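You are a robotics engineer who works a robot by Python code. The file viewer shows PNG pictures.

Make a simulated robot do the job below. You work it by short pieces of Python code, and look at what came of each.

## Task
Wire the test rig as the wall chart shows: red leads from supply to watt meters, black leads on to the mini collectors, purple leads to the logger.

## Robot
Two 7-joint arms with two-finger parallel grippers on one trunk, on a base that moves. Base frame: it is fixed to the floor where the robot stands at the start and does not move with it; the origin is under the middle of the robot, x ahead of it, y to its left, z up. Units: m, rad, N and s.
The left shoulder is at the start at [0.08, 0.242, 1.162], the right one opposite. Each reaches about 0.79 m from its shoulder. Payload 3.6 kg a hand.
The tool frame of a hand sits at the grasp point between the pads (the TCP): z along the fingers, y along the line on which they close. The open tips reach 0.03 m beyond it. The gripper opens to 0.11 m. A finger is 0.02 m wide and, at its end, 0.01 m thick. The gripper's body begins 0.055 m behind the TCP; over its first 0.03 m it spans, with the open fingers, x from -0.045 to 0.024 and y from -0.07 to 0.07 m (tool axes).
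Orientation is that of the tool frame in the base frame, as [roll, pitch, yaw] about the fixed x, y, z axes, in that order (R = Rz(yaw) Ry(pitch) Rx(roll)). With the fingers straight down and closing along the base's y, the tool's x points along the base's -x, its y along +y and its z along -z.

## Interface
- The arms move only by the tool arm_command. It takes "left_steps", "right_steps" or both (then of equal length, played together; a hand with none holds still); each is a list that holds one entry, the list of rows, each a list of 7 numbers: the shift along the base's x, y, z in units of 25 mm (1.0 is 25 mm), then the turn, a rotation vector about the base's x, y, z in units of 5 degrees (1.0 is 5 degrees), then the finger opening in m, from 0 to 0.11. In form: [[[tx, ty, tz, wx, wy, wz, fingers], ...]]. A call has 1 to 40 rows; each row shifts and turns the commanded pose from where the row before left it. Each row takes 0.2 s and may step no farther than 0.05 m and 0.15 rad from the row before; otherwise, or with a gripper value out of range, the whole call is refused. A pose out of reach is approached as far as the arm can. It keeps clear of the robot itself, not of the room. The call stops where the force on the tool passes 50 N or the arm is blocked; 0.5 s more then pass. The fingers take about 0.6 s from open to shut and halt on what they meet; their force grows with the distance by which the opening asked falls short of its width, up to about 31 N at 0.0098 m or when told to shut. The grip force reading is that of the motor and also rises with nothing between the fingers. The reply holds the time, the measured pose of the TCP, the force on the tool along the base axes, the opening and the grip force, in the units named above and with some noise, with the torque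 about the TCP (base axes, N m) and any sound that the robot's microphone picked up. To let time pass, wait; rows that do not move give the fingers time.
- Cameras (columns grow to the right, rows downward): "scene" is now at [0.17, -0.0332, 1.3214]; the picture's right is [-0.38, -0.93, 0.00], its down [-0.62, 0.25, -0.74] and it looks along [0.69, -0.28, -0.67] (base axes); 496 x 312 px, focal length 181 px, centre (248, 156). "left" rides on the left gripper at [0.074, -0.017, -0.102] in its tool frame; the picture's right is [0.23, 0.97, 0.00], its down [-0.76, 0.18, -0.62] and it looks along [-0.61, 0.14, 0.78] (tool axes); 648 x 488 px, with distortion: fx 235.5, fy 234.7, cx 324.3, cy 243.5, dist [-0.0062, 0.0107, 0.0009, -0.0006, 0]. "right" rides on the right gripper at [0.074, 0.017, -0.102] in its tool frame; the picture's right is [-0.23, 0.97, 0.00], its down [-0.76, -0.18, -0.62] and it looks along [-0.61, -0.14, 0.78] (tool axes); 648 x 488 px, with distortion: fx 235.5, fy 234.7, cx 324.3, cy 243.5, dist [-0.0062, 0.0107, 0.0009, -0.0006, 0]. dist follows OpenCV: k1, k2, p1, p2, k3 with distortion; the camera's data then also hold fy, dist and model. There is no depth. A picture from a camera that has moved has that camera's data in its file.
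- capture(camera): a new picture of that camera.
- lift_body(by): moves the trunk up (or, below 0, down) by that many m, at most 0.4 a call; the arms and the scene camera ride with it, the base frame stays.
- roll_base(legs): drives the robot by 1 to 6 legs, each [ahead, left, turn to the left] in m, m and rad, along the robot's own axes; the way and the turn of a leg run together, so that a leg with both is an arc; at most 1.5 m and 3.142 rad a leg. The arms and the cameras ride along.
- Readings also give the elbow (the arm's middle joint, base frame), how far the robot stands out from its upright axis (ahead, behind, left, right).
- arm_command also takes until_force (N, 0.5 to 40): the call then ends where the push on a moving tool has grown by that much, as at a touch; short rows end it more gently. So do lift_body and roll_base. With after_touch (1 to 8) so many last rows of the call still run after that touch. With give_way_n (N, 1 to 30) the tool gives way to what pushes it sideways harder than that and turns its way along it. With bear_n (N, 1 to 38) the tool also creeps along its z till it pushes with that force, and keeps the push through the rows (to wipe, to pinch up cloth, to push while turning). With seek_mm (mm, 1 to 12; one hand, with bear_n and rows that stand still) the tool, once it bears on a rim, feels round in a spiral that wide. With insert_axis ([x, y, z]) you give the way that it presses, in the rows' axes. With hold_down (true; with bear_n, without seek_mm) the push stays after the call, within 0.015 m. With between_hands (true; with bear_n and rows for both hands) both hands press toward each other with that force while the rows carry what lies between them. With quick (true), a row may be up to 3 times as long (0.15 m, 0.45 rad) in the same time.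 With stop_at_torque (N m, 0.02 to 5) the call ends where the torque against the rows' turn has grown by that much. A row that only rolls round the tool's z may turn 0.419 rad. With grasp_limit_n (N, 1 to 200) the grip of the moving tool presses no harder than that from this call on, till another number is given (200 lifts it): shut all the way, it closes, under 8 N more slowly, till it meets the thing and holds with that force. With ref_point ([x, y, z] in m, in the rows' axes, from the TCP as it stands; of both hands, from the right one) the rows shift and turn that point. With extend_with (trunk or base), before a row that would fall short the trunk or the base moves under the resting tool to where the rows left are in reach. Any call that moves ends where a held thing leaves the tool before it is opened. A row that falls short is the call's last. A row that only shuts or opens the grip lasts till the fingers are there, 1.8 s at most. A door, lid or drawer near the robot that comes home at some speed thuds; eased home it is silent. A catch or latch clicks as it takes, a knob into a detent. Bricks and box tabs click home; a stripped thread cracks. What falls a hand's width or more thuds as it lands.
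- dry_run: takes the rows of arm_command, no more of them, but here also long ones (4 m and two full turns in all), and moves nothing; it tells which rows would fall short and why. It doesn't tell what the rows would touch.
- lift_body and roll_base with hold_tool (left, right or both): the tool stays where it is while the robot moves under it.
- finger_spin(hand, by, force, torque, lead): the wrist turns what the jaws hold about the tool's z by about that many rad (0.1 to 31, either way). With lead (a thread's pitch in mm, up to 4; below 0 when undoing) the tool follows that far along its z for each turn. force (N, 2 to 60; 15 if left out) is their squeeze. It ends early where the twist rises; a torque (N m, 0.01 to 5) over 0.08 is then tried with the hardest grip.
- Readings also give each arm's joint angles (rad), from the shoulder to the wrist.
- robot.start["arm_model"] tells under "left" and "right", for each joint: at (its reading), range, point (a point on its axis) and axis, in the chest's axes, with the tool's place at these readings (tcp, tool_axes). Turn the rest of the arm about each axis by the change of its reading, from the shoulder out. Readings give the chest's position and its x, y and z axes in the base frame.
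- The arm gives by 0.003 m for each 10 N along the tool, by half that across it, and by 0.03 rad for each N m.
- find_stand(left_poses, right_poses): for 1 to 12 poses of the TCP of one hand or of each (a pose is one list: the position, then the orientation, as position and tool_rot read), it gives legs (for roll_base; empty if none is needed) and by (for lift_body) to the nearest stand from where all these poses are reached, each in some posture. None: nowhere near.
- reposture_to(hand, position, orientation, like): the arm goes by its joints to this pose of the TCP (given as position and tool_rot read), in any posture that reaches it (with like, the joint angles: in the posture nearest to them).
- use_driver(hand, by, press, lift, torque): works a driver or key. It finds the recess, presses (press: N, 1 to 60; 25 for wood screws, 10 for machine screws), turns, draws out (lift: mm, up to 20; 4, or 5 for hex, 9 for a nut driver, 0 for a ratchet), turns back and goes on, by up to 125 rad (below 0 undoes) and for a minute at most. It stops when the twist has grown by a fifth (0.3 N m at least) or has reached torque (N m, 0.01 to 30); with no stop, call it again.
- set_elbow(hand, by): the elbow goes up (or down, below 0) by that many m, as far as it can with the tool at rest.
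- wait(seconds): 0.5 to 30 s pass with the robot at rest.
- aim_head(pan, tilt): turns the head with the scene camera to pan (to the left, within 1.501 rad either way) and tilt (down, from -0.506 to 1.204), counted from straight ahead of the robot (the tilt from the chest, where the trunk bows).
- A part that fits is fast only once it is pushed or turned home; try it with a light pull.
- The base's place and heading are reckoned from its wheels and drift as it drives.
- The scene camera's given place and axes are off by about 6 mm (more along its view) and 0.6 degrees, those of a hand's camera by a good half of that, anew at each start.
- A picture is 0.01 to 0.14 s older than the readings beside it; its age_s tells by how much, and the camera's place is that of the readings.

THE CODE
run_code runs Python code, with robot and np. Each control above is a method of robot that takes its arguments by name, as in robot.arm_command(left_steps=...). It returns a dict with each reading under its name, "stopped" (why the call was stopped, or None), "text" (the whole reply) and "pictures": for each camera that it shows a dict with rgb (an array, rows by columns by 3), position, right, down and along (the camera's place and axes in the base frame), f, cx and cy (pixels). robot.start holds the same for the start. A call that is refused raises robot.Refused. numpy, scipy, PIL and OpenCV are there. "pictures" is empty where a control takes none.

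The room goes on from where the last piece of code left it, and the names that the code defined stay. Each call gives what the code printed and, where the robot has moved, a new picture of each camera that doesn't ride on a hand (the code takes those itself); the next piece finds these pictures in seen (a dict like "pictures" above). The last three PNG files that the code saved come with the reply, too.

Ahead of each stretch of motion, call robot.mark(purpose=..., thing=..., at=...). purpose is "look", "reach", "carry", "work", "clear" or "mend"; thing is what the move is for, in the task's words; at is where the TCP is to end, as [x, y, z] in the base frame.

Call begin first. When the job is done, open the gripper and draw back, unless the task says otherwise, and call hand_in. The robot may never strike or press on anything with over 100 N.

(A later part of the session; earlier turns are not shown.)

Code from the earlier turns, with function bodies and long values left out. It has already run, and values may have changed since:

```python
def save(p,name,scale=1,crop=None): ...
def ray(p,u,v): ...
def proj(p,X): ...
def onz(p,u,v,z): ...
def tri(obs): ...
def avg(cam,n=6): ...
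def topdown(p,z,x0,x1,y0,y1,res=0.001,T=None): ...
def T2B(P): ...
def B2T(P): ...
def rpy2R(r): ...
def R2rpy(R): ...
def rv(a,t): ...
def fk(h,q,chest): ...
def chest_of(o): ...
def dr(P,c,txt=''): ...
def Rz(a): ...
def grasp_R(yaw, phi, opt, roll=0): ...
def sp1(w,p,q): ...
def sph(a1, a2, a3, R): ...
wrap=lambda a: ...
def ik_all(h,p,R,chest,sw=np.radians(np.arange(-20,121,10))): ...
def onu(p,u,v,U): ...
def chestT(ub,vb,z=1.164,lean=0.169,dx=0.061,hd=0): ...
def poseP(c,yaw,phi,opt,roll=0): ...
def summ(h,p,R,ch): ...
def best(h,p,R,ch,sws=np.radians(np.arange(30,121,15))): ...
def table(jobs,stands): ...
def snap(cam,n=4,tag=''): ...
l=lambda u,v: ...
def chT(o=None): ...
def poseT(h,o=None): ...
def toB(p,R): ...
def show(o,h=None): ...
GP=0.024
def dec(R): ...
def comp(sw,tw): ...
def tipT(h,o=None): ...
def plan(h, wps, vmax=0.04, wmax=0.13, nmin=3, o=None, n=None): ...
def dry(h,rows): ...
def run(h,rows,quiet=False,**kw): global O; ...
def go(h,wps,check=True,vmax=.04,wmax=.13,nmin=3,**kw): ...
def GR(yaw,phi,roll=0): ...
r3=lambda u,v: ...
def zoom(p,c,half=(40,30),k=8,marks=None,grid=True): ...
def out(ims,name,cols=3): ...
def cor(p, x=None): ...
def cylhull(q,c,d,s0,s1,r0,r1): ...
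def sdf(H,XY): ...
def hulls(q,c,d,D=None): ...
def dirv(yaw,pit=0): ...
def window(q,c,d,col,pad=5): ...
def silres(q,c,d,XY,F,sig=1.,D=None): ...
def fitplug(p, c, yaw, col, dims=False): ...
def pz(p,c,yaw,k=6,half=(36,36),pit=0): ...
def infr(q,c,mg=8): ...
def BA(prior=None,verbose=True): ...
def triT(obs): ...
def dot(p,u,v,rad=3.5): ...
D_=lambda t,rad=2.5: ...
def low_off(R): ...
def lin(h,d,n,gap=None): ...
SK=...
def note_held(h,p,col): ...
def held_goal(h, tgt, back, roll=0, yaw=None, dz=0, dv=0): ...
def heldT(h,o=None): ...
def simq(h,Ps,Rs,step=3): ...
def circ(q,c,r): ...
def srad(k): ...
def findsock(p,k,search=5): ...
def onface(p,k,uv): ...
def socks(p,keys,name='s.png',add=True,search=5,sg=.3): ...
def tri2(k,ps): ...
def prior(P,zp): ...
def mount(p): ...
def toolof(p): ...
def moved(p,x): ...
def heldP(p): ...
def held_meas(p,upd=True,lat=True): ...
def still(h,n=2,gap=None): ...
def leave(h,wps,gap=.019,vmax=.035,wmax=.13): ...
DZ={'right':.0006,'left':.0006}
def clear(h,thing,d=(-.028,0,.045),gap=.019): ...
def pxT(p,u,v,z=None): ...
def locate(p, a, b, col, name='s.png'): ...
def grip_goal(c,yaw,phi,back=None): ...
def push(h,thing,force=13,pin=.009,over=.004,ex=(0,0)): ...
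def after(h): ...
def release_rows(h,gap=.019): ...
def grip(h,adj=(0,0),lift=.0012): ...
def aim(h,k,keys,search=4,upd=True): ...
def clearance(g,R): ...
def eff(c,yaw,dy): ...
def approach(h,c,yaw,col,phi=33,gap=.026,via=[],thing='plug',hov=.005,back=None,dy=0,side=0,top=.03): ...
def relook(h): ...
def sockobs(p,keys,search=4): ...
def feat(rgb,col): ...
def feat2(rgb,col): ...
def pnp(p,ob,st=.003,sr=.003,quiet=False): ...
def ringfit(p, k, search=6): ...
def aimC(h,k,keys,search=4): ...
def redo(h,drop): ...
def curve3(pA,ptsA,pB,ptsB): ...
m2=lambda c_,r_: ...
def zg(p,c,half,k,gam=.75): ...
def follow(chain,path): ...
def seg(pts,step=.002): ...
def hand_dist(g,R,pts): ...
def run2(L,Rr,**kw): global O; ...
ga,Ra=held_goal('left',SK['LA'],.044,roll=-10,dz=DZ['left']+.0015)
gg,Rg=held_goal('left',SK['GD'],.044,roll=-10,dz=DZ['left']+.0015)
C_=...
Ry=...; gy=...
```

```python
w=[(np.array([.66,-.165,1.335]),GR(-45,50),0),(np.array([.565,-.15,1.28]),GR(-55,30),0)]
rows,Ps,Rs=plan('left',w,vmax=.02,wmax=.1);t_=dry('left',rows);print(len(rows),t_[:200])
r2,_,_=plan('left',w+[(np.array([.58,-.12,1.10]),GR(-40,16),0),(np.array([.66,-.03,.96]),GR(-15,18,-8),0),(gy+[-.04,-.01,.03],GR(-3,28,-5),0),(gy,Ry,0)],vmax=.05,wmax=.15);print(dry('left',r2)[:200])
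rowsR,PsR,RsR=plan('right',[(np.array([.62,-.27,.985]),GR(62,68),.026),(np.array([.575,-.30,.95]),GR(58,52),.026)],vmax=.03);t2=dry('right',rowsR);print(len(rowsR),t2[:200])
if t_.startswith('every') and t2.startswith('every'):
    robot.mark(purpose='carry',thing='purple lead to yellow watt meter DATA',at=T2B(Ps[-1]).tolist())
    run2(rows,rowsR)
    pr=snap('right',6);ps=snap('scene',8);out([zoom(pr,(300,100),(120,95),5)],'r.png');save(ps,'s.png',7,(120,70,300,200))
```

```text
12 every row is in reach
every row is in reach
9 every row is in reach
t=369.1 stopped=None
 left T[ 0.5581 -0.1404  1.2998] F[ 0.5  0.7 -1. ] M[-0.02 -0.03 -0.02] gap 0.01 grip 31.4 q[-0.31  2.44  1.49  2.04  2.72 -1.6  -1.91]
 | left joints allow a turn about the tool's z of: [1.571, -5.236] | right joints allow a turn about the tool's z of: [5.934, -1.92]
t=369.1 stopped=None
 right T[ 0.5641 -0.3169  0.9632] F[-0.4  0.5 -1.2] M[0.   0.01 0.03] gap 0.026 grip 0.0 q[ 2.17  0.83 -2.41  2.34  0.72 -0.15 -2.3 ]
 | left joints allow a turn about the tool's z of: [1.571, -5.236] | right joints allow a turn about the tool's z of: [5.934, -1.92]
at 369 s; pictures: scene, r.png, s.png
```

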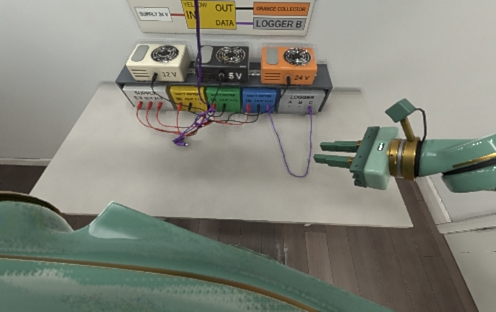

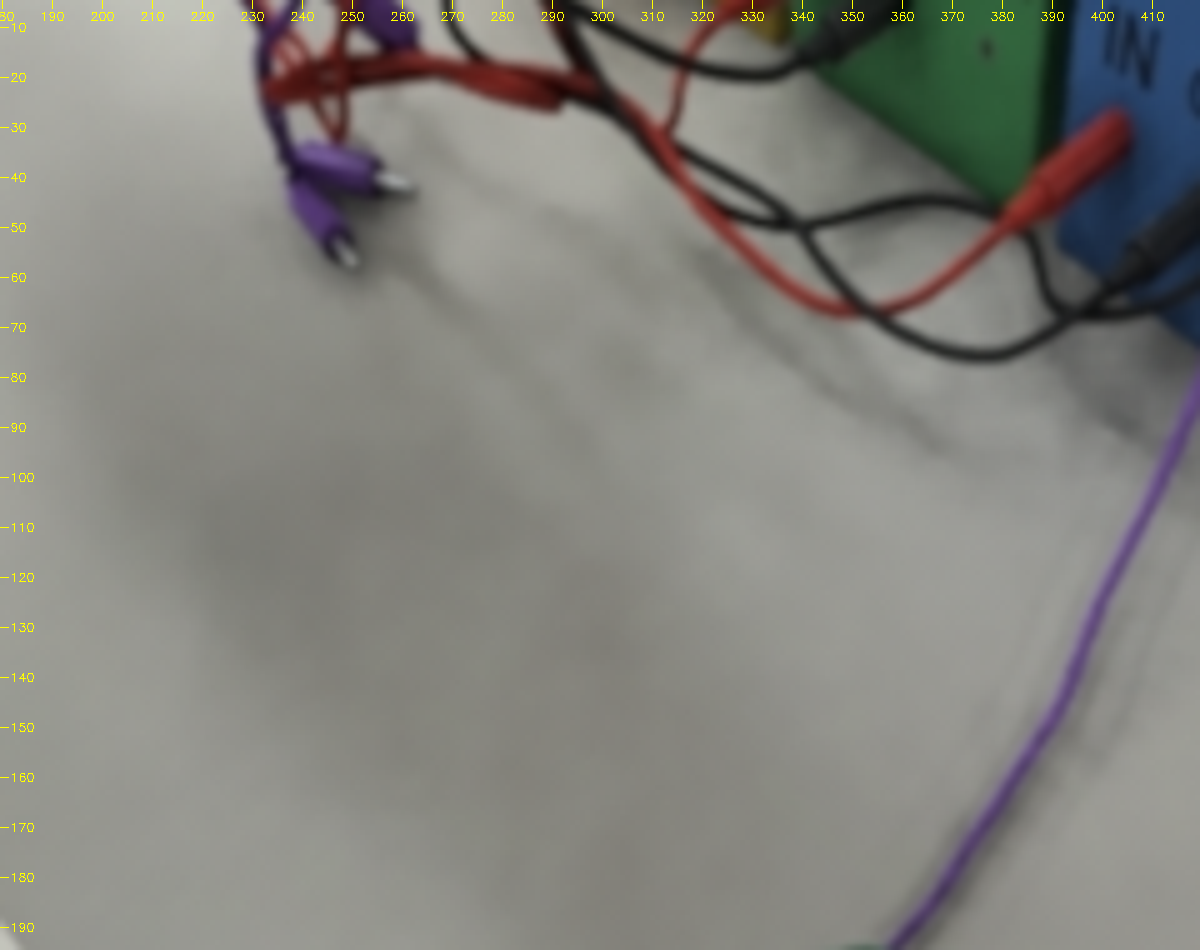

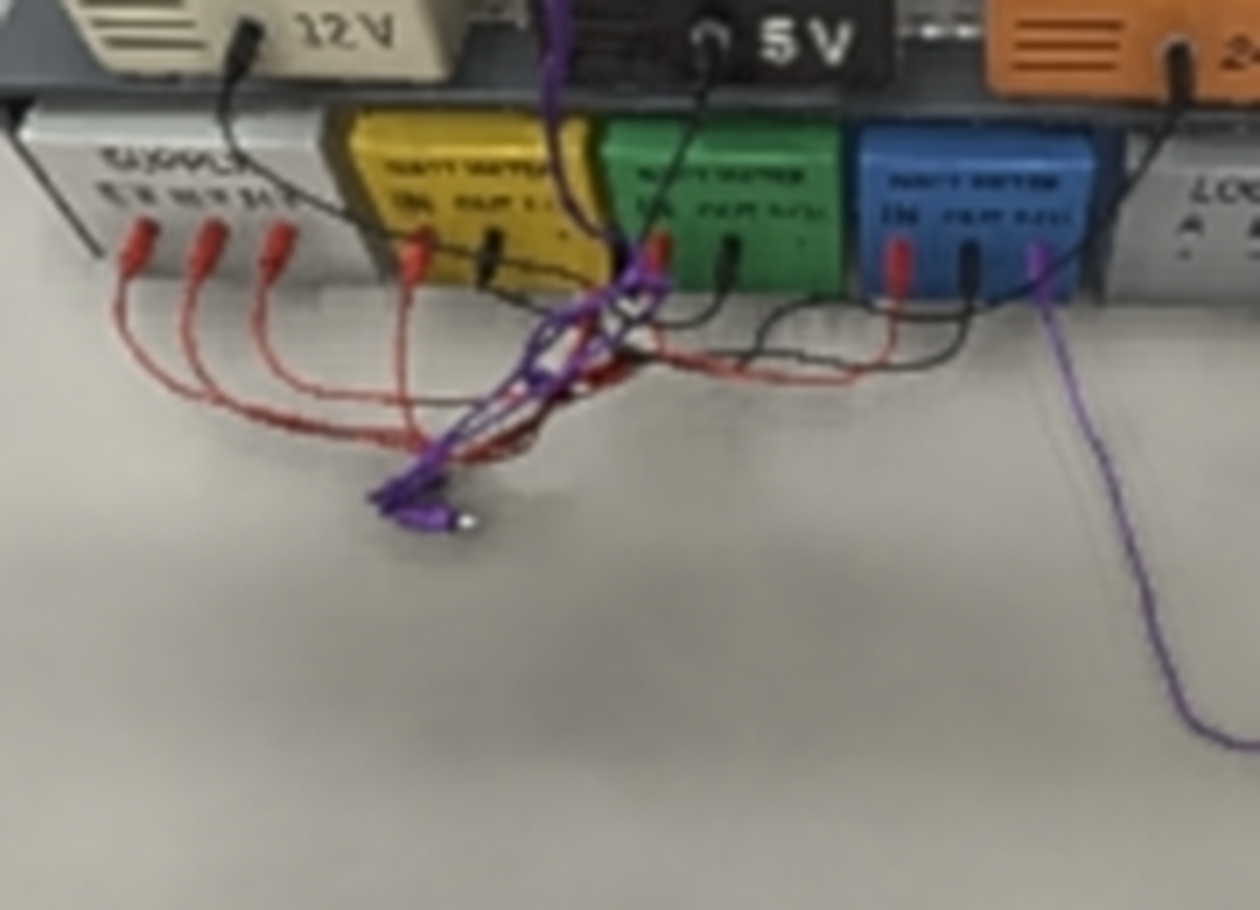

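```python
pr=snap('right',10);ps=snap('scene',16);pl=snap('left',8)
save(pl,'l.png',2);out([zoom(pr,(265,35),(55,35),11)],'r.png');out([zoom(ps,(195,122),(34,28),17)],'s.png')
```

```text
at 369 s; pictures: l.png, r.png, s.png
```

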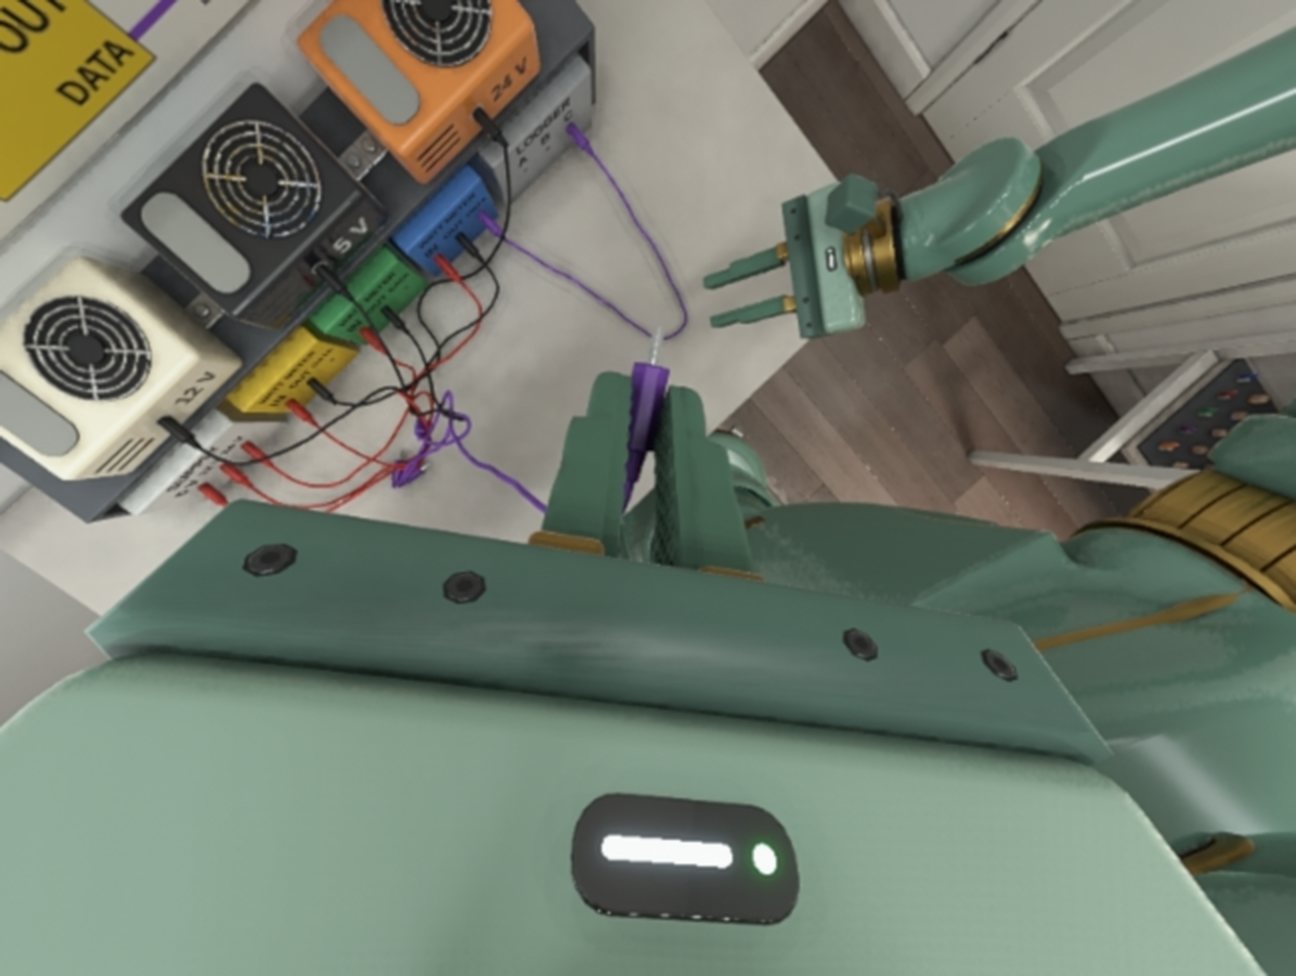

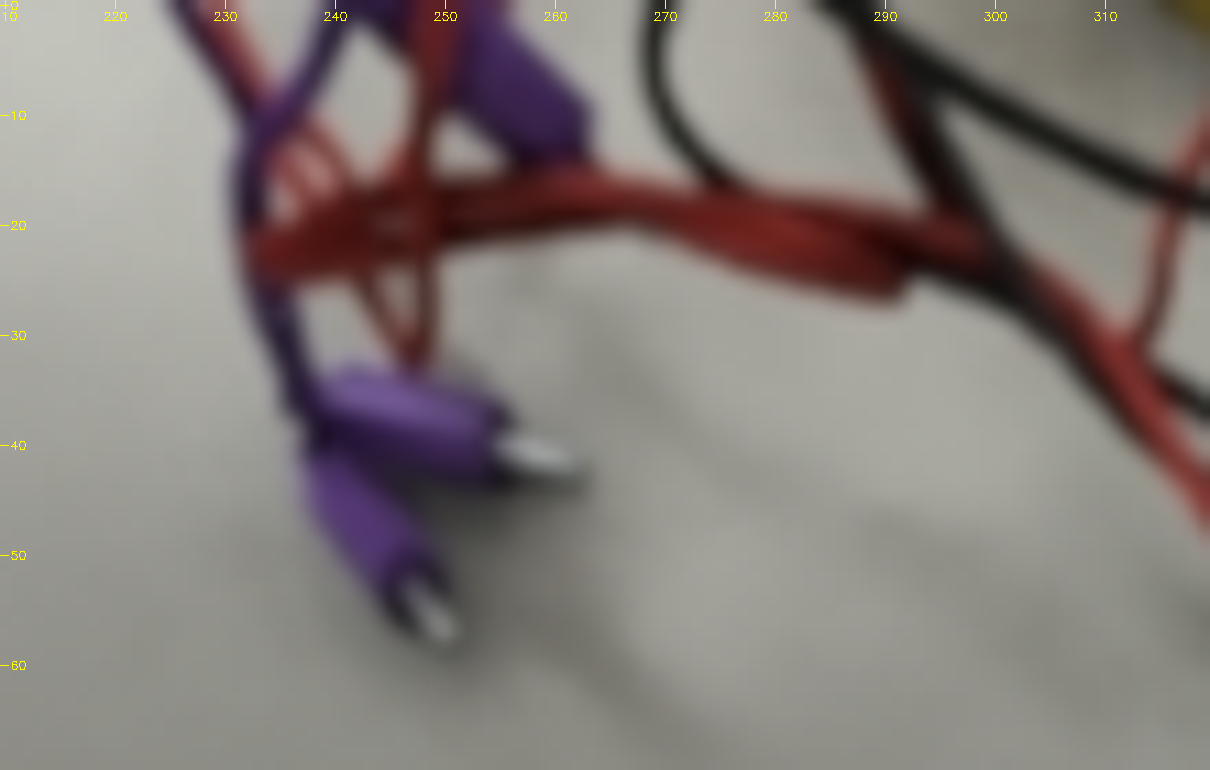

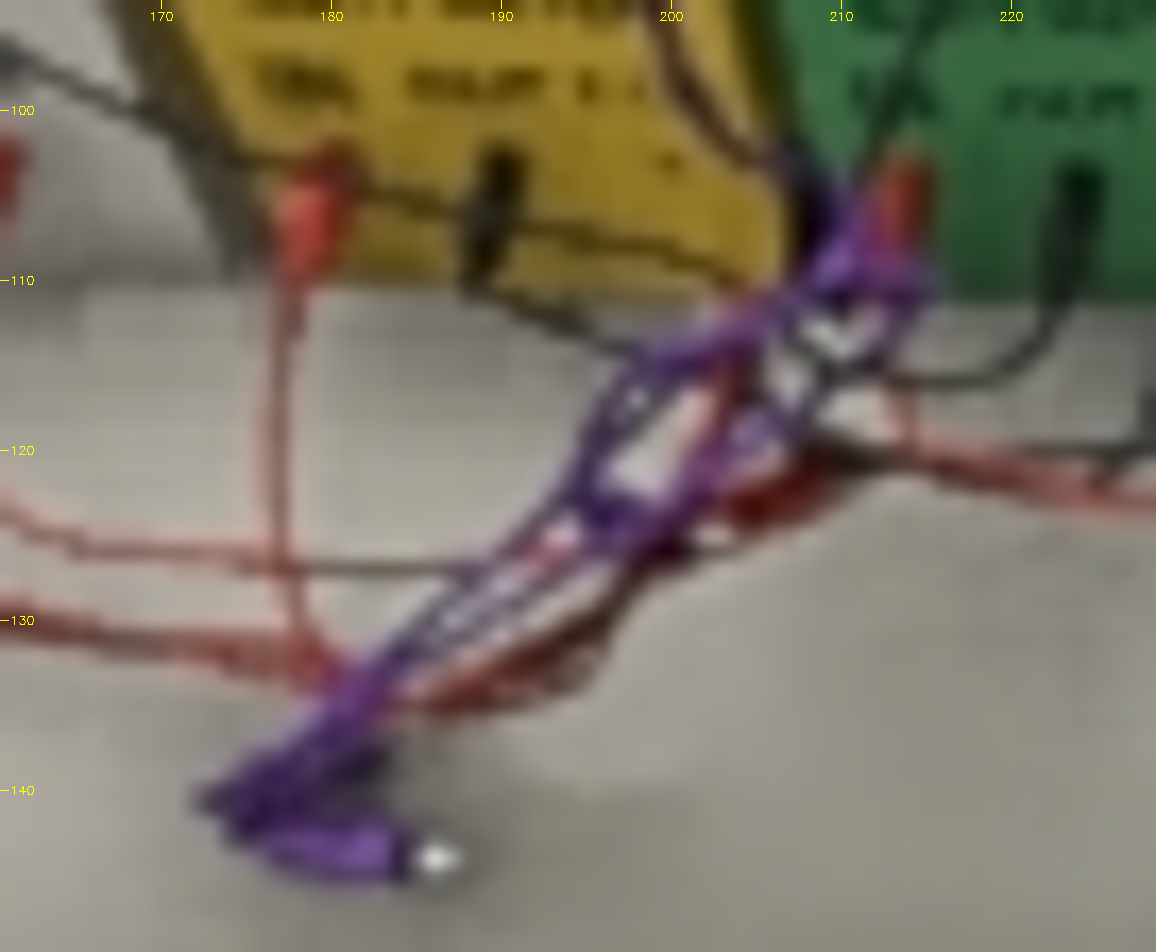

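```python
out([zoom(pl,(228,220),(50,40),12)],'l.png');out([zoom(ps,(203,80),(25,42),11)],'s.png')
```

```text
at 369 s; pictures: l.png, s.png
```

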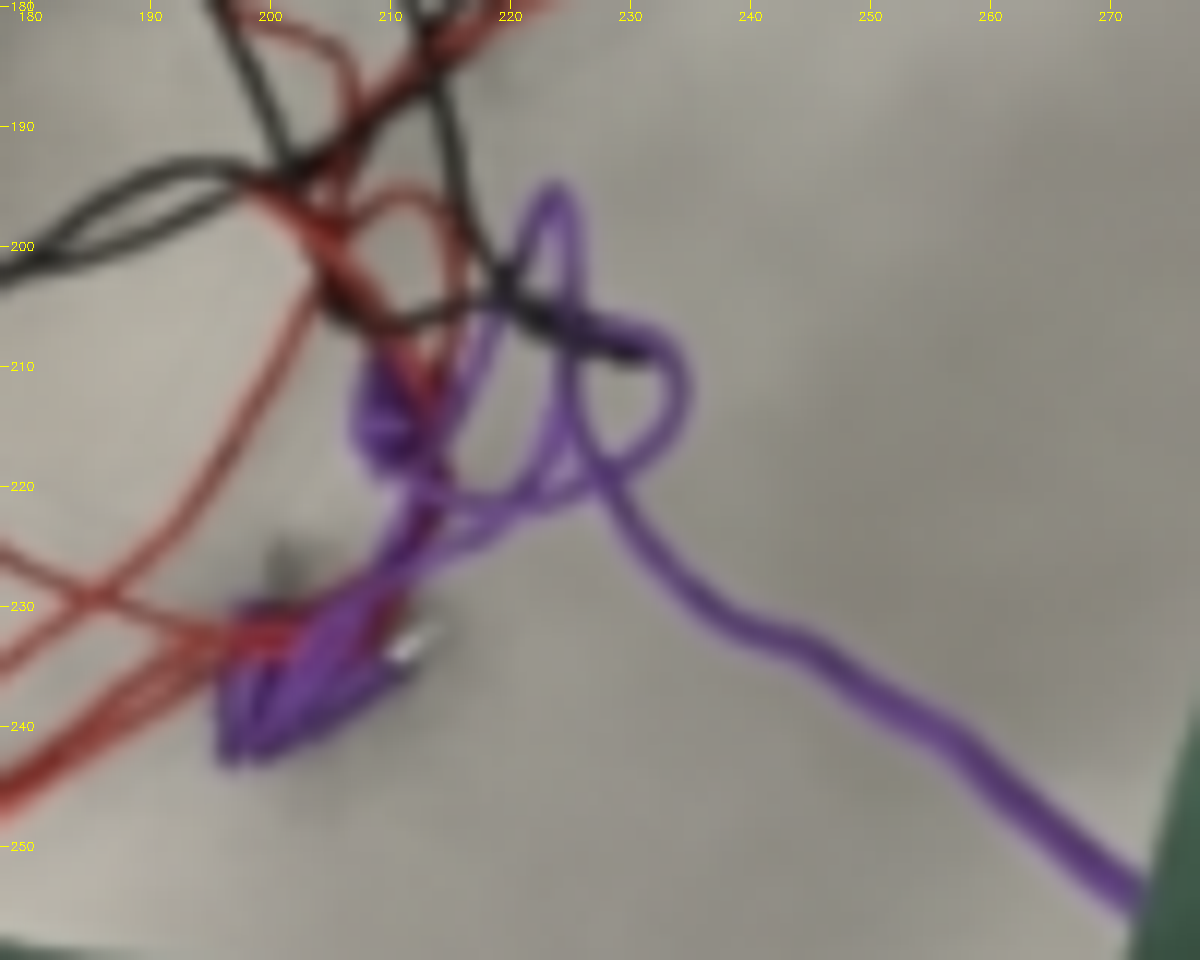

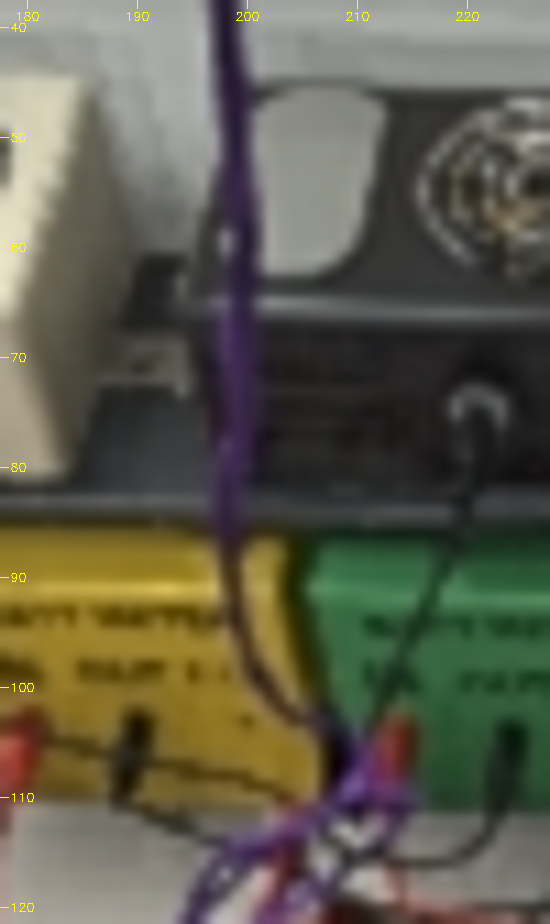

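```python
def curve3(pa,pts,pb,poly,zr=(.8,1.3)):
    qa,qb=cor(pa),cor(pb);poly=seg(poly,.25);res=[]
    for u_,v_ in pts:
        zs=np.arange(zr[0],zr[1],.001);P=np.array([onz(qa,u_,v_,z) for z in zs]);uv=proj(qb,P)
        D=np.linalg.norm(uv[:,None]-poly[None],axis=2).min(1);i=D.argmin();res.append(P[i]);print((u_,v_),P[i].round(3),D[i].round(1),uv[i].round())
    return np.array(res)
S3=curve3(ps,[(207,105),(203,102),(200,96),(198.3,88),(198.7,78),(199,68),(199,58),(198,42)],pl,[(225,205),(225,213),(228,220),(232,226),(238,231.5),(245,233.5),(250,237),(257,241.5),(272,254)],(.9,1.25))
print('hook',triT([(ps,210,107),(pl,226,206)]),'P2a rear',triT([(ps,195,122),(pl,210,218)]),'P2a tip',triT([(pr,260,12),(pl,209,211)]))
print('P1',pxT(pr,247,54),pxT(pr,238,41),pxT(pr,255,40),pxT(pr,239,36),'red',triT([(pr,235,22),(ps,183,134)]))
```

```text
(207, 105) [ 0.655 -0.047  1.   ] 0.2 [225. 210.]
(203, 102) [ 0.641 -0.045  1.022] 0.1 [227. 217.]
(200, 96) [ 0.571 -0.069  1.102] 0.0 [262. 245.]
(198.3, 88) [ 0.607 -0.057  1.086] 0.1 [238. 231.]
(198.7, 78) [ 0.61  -0.061  1.103] 0.0 [235. 229.]
(199, 68) [ 0.564 -0.08   1.152] 0.0 [266. 249.]
(199, 58) [ 0.597 -0.073  1.144] 0.0 [242. 233.]
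(198, 42) [ 0.602 -0.075  1.162] 0.1 [236. 230.]
hook (array([ 0.661 , -0.0509,  0.9875]), [np.float64(7.507316822534616e-05), np.float64(7.507316822535223e-05)]) P2a rear (array([0.6817, 0.0065, 0.9082]), [np.float64(0.000627425342224627), np.float64(0.0006274253422245189)]) P2a tip (array([0.7008, 0.0064, 0.8719]), [np.float64(0.0005966652615672724), np.float64(0.0005966652615674174)])
P1 [0.6749 0.0626 0.8055] [0.6807 0.0987 0.8055] [0.7013 0.0751 0.8055] [0.6882 0.1061 0.8055] red (array([0.6788, 0.0562, 0.8532]), [np.float64(0.0011386291265957948), np.float64(0.0011386291265959366)])
at 369 s; pictures: none, as the robot has not moved
```

```python
h='right';Rp=GR(74,80);sp=np.array([.631,-.048,1.04]);gp=sp+Rp[:,2]*.007
w=[(gp-Rp[:,2]*.10+[0,0,-.005],GR(70,74),.045),(gp,Rp,.045)]
rows,Ps,Rs=plan(h,w,vmax=.03);t_=dry(h,rows);print(len(rows),t_[:200])
r2,_,_=plan(h,w+[(np.array([.61,-.15,1.02]),GR(70,76),0),(np.array([.61,-.24,.93]),GR(62,60),0),(np.array([.58,-.25,.86]),GR(55,45),0)],vmax=.04);print(dry(h,r2)[:200])
if t_.startswith('every'):
    robot.mark(purpose='mend',thing='purple lead caught on a black lead',at=T2B(Ps[-1]).tolist());run(h,rows)
    pr=snap(h,6);ps=snap('scene',6);save(pr,'r.png',2);save(ps,'s.png',7,(140,50,320,180))
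```

```text
12 every row is in reach
every row is in reach
t=371.8 stopped=None
 right T[ 0.6266 -0.0637  1.0459] F[ 0.6 -0.4  0.3] M[0.01 0.03 0.03] gap 0.045 grip 0.1 q[ 1.57  0.26 -1.7   1.9   0.65 -0.12 -2.35]
 | right joints allow a turn about the tool's z of: [6.283, -3.491]
at 372 s; pictures: scene, r.png, s.png
```

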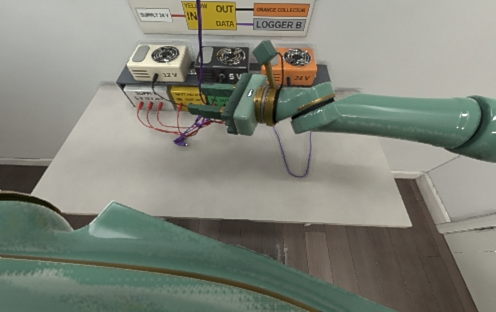

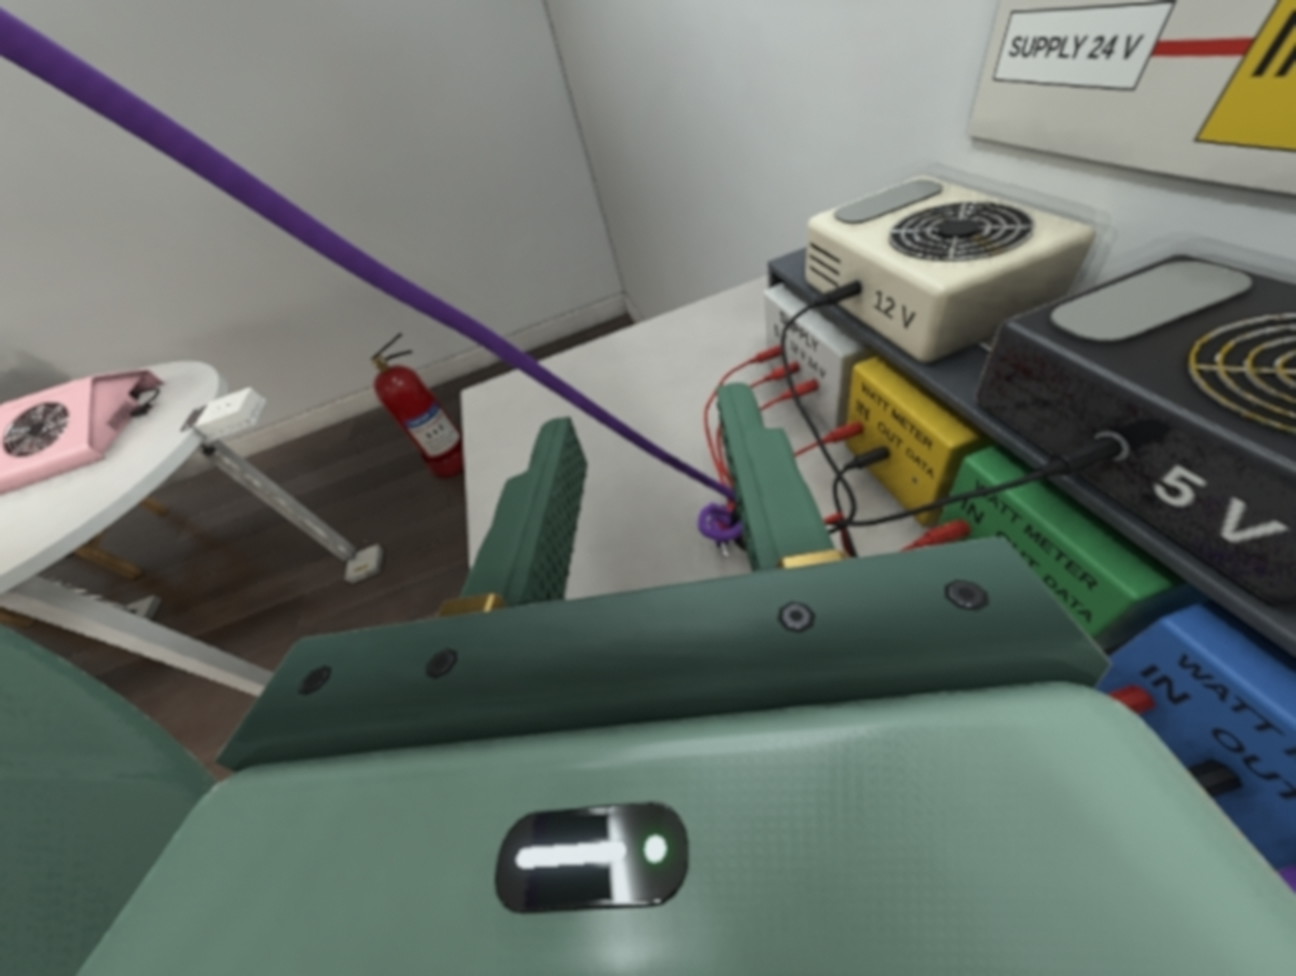

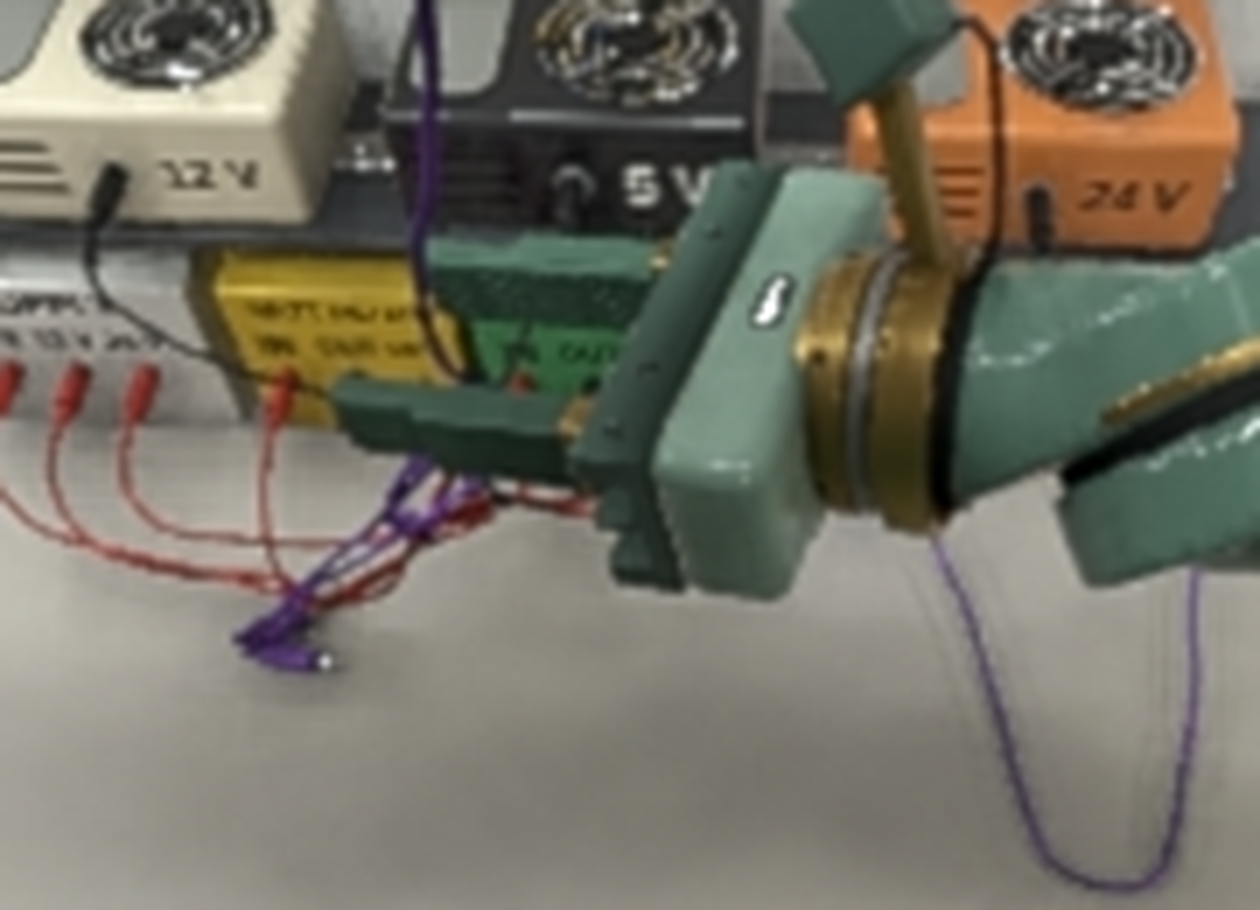

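```python
t,R=toolof(pr);qr=cor(pr)
for u_,v_ in[(300,207),(315,217),(330,227),(345,236)]:
    zs=np.arange(.98,1.12,.0005);P=np.array([onz(qr,u_,v_,z) for z in zs]);uv=proj(cor(ps),P);D=np.linalg.norm(uv[:,None]-seg([(207,105),(203,100),(200,92),(200,70)],.25)[None],axis=2).min(1);i=D.argmin();print(P[i].round(3),(R.T@(P[i]-t)*1e3).round(1))
wR=[(np.array([.615,-.11,1.035]),GR(72,78),0.),(np.array([.615,-.215,.985]),GR(66,68),0.)]
rowsR,PsR,RsR=plan('right',wR,vmax=.02,wmax=.1);t2=dry('right',rowsR);n=len(rowsR)
wL=[(np.array([.59,-.09,1.22]),GR(-45,24),0.),(np.array([.615,-.07,1.15]),GR(-35,18),0.)]
rows,Ps,Rs=plan('left',wL,n=n);t_=dry('left',rows);print(n,t2[:150],t_[:150])
print(np.linalg.norm(np.array(Ps)+GP*np.array(Rs)[:,:,2]-np.array(PsR)-GP*np.array(RsR)[:,:,2],axis=1).round(3))
```

```text
[ 0.619 -0.052  1.067] [21.9 -8.6  3.4]
[ 0.625 -0.051  1.055] [11.2 -3.6  8.7]
[ 0.632 -0.048  1.042] [-1.4  2.4 15. ]
[ 0.64  -0.047  1.028] [-14.5   9.7  20.9]
12 every row is in reach every row is in reach
[0.27  0.264 0.248 0.23  0.215 0.205 0.199 0.198 0.2   0.206 0.213 0.218 0.22 ]
at 372 s; pictures: scene
```

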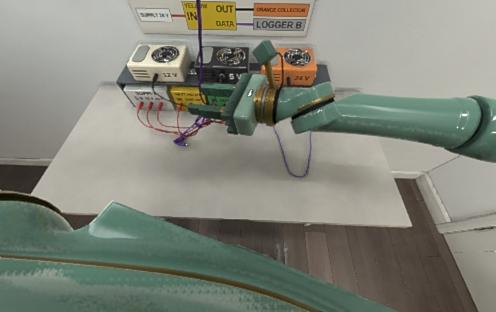

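```python
robot.mark(purpose='mend',thing='purple lead caught on a black lead',at=T2B(PsR[-1]).tolist())
run2(still('left',1,0.)+rows,still('right',1,0.)+rowsR,until_force=2.5)
pr=snap('right',6);ps=snap('scene',8);pl=snap('left',6);save(pr,'r.png',2);save(ps,'s.png',7,(140,70,320,200));save(pl,'l.png',2)
```

```text
t=380.1 stopped=None
 left T[ 0.6081 -0.0646  1.1739] F[-0.4  0.6  0.3] M[ 0.   -0.04  0.01] gap 0.01 grip 31.2 q[-0.39  2.27  1.21  2.29  2.55 -1.61 -1.66]
 | left joints allow a turn about the tool's z of: [1.92, -5.061] | right joints allow a turn about the tool's z of: [6.283, -2.967]
t=380.1 stopped=None
 right T[ 0.606  -0.2353  0.9924] F[-0.3 -0.1 -0.7] M[0.04 0.   0.03] gap 0.0 grip 23.9 q[ 1.81  0.72 -2.02  2.16  0.58 -0.02 -2.32]
 | left joints allow a turn about the tool's z of: [1.92, -5.061] | right joints allow a turn about the tool's z of: [6.283, -2.967]
at 380 s; pictures: scene, r.png, s.png, l.png
```

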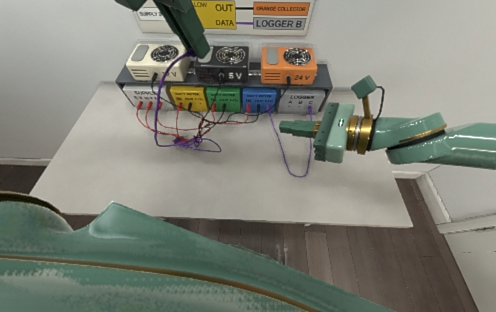

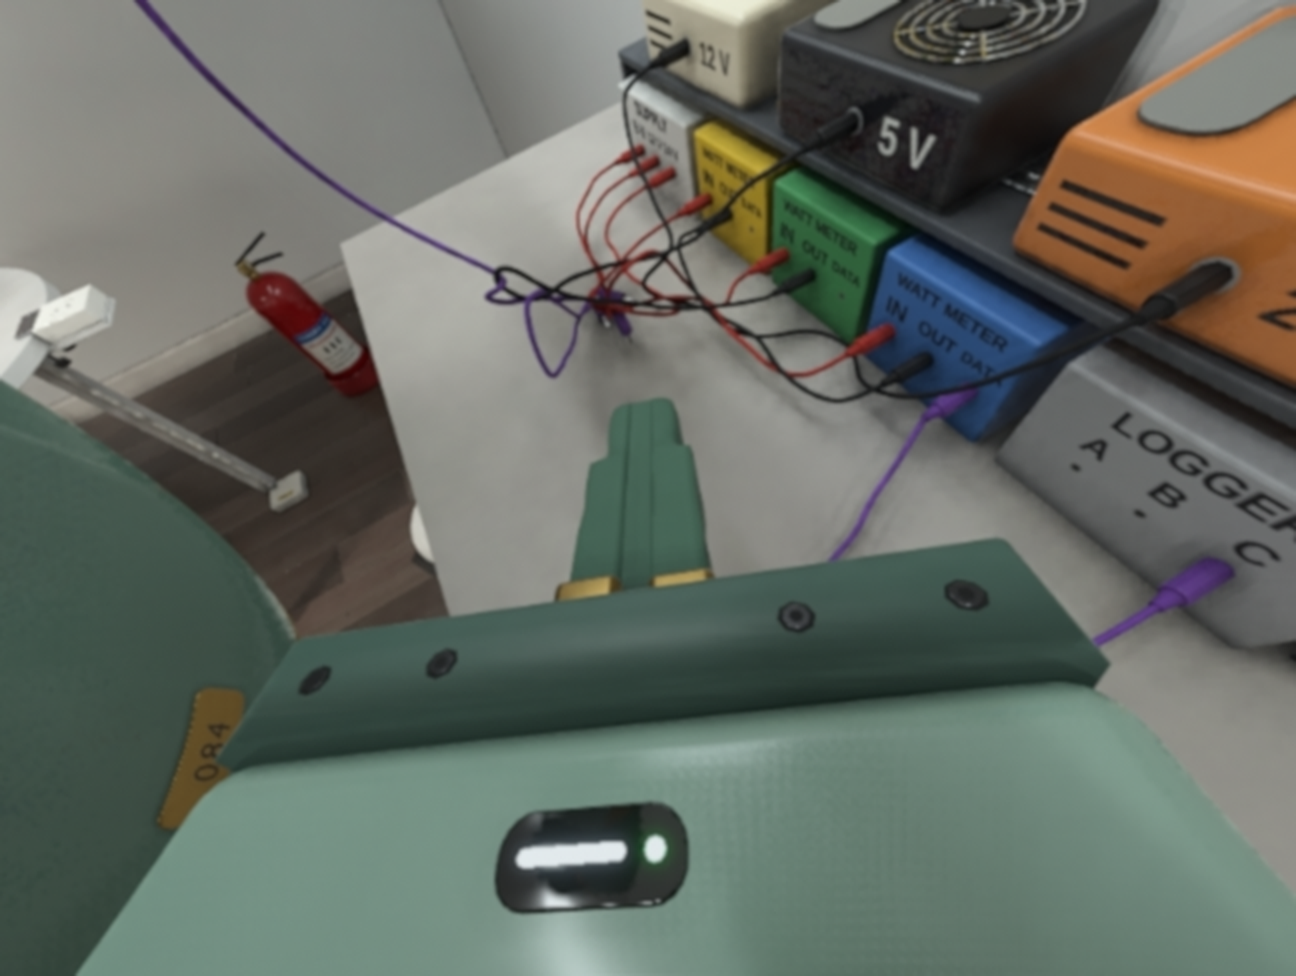

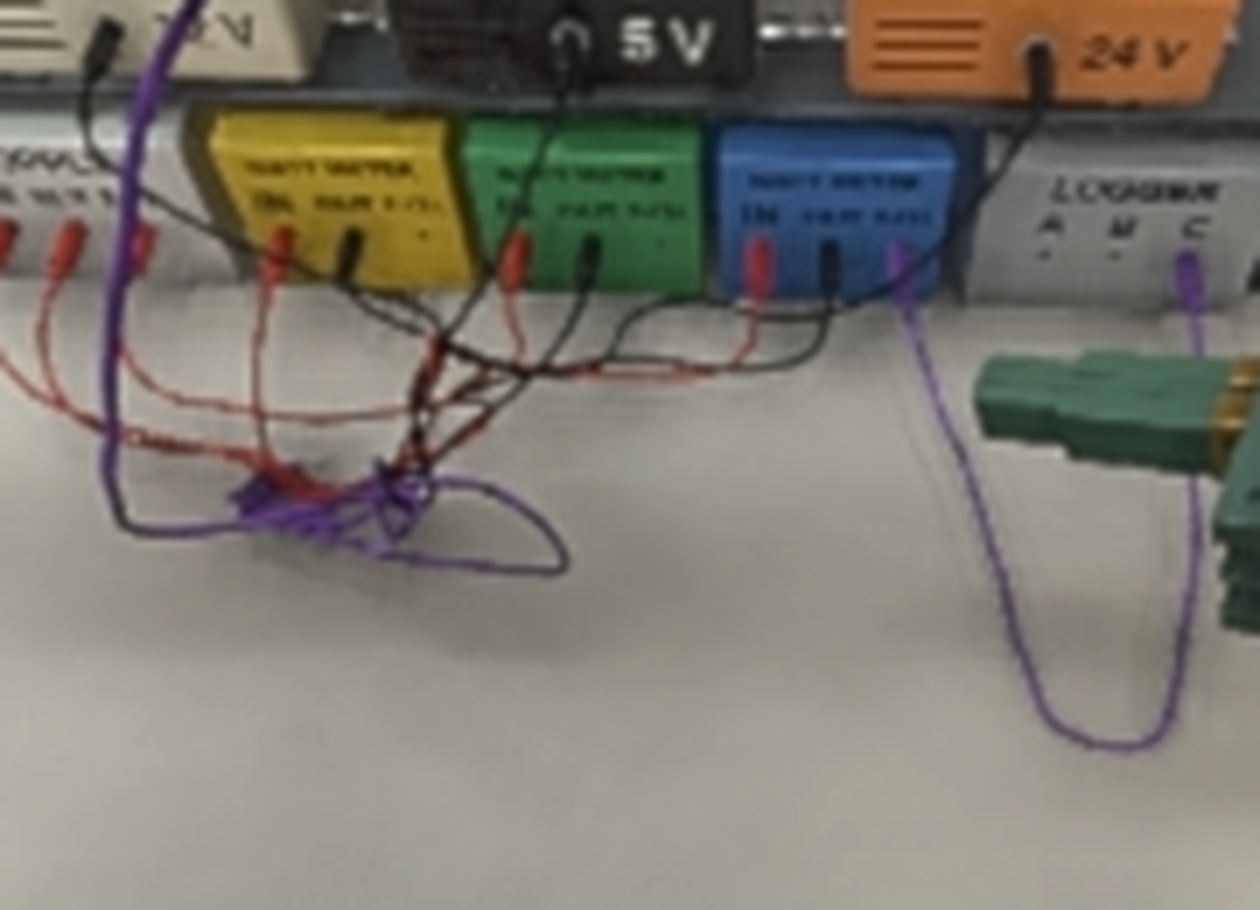

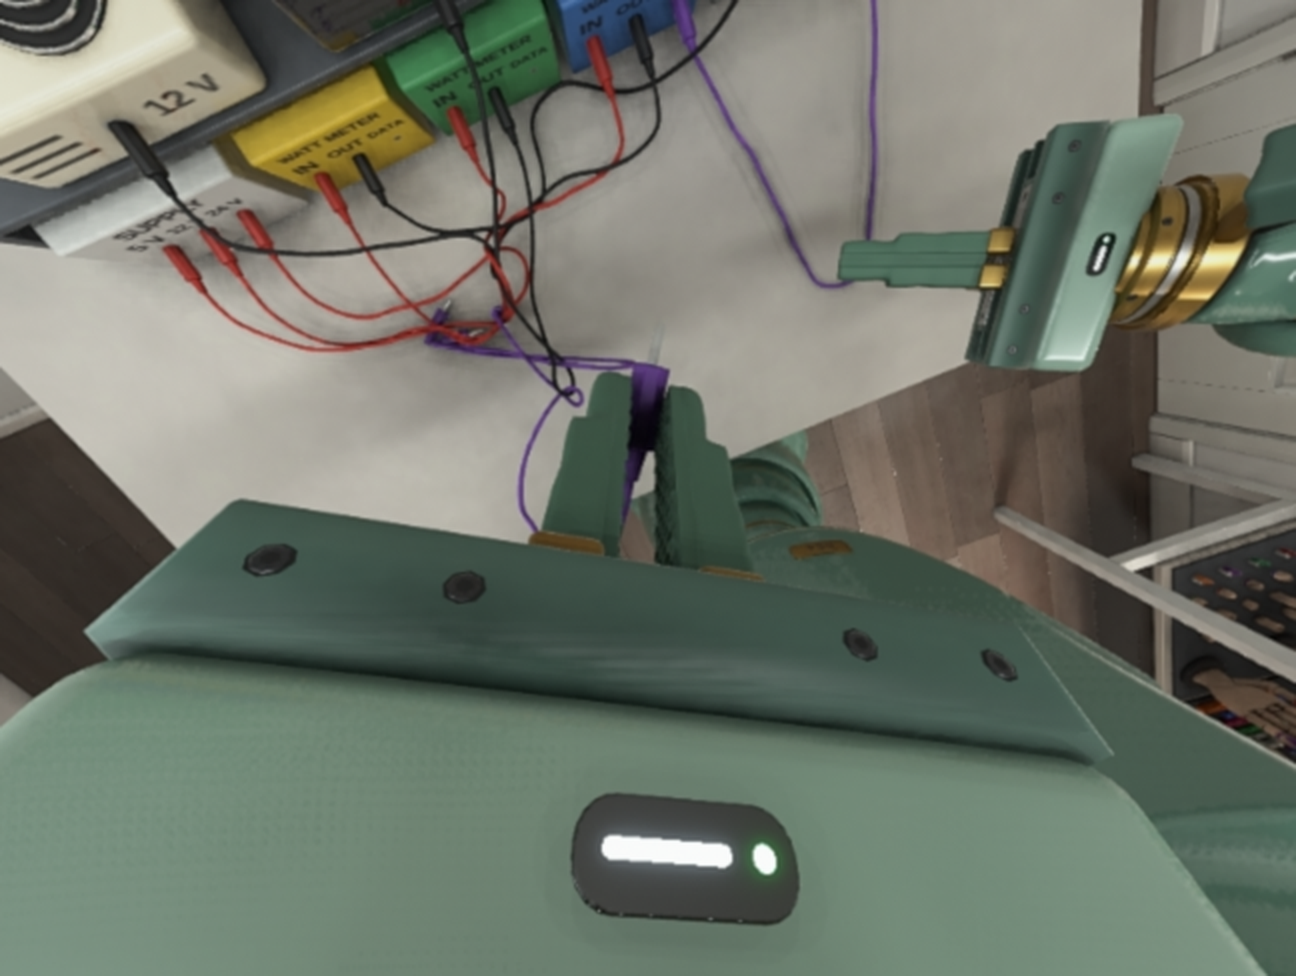

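```python
pr=snap('right',12);pl=snap('left',12);ps=snap('scene',12)
g_=lambda z,e=.8:np.clip((z/255.)**e*255,0,255).astype(np.uint8)
out([g_(zoom(pr,(290,152),(56,42),11))],'r.png');out([g_(zoom(pl,(265,168),(62,46),10))],'l.png');out([g_(zoom(ps,(192,138),(38,24),16))],'s.png')
```

```text
at 380 s; pictures: r.png, l.png, s.png
```

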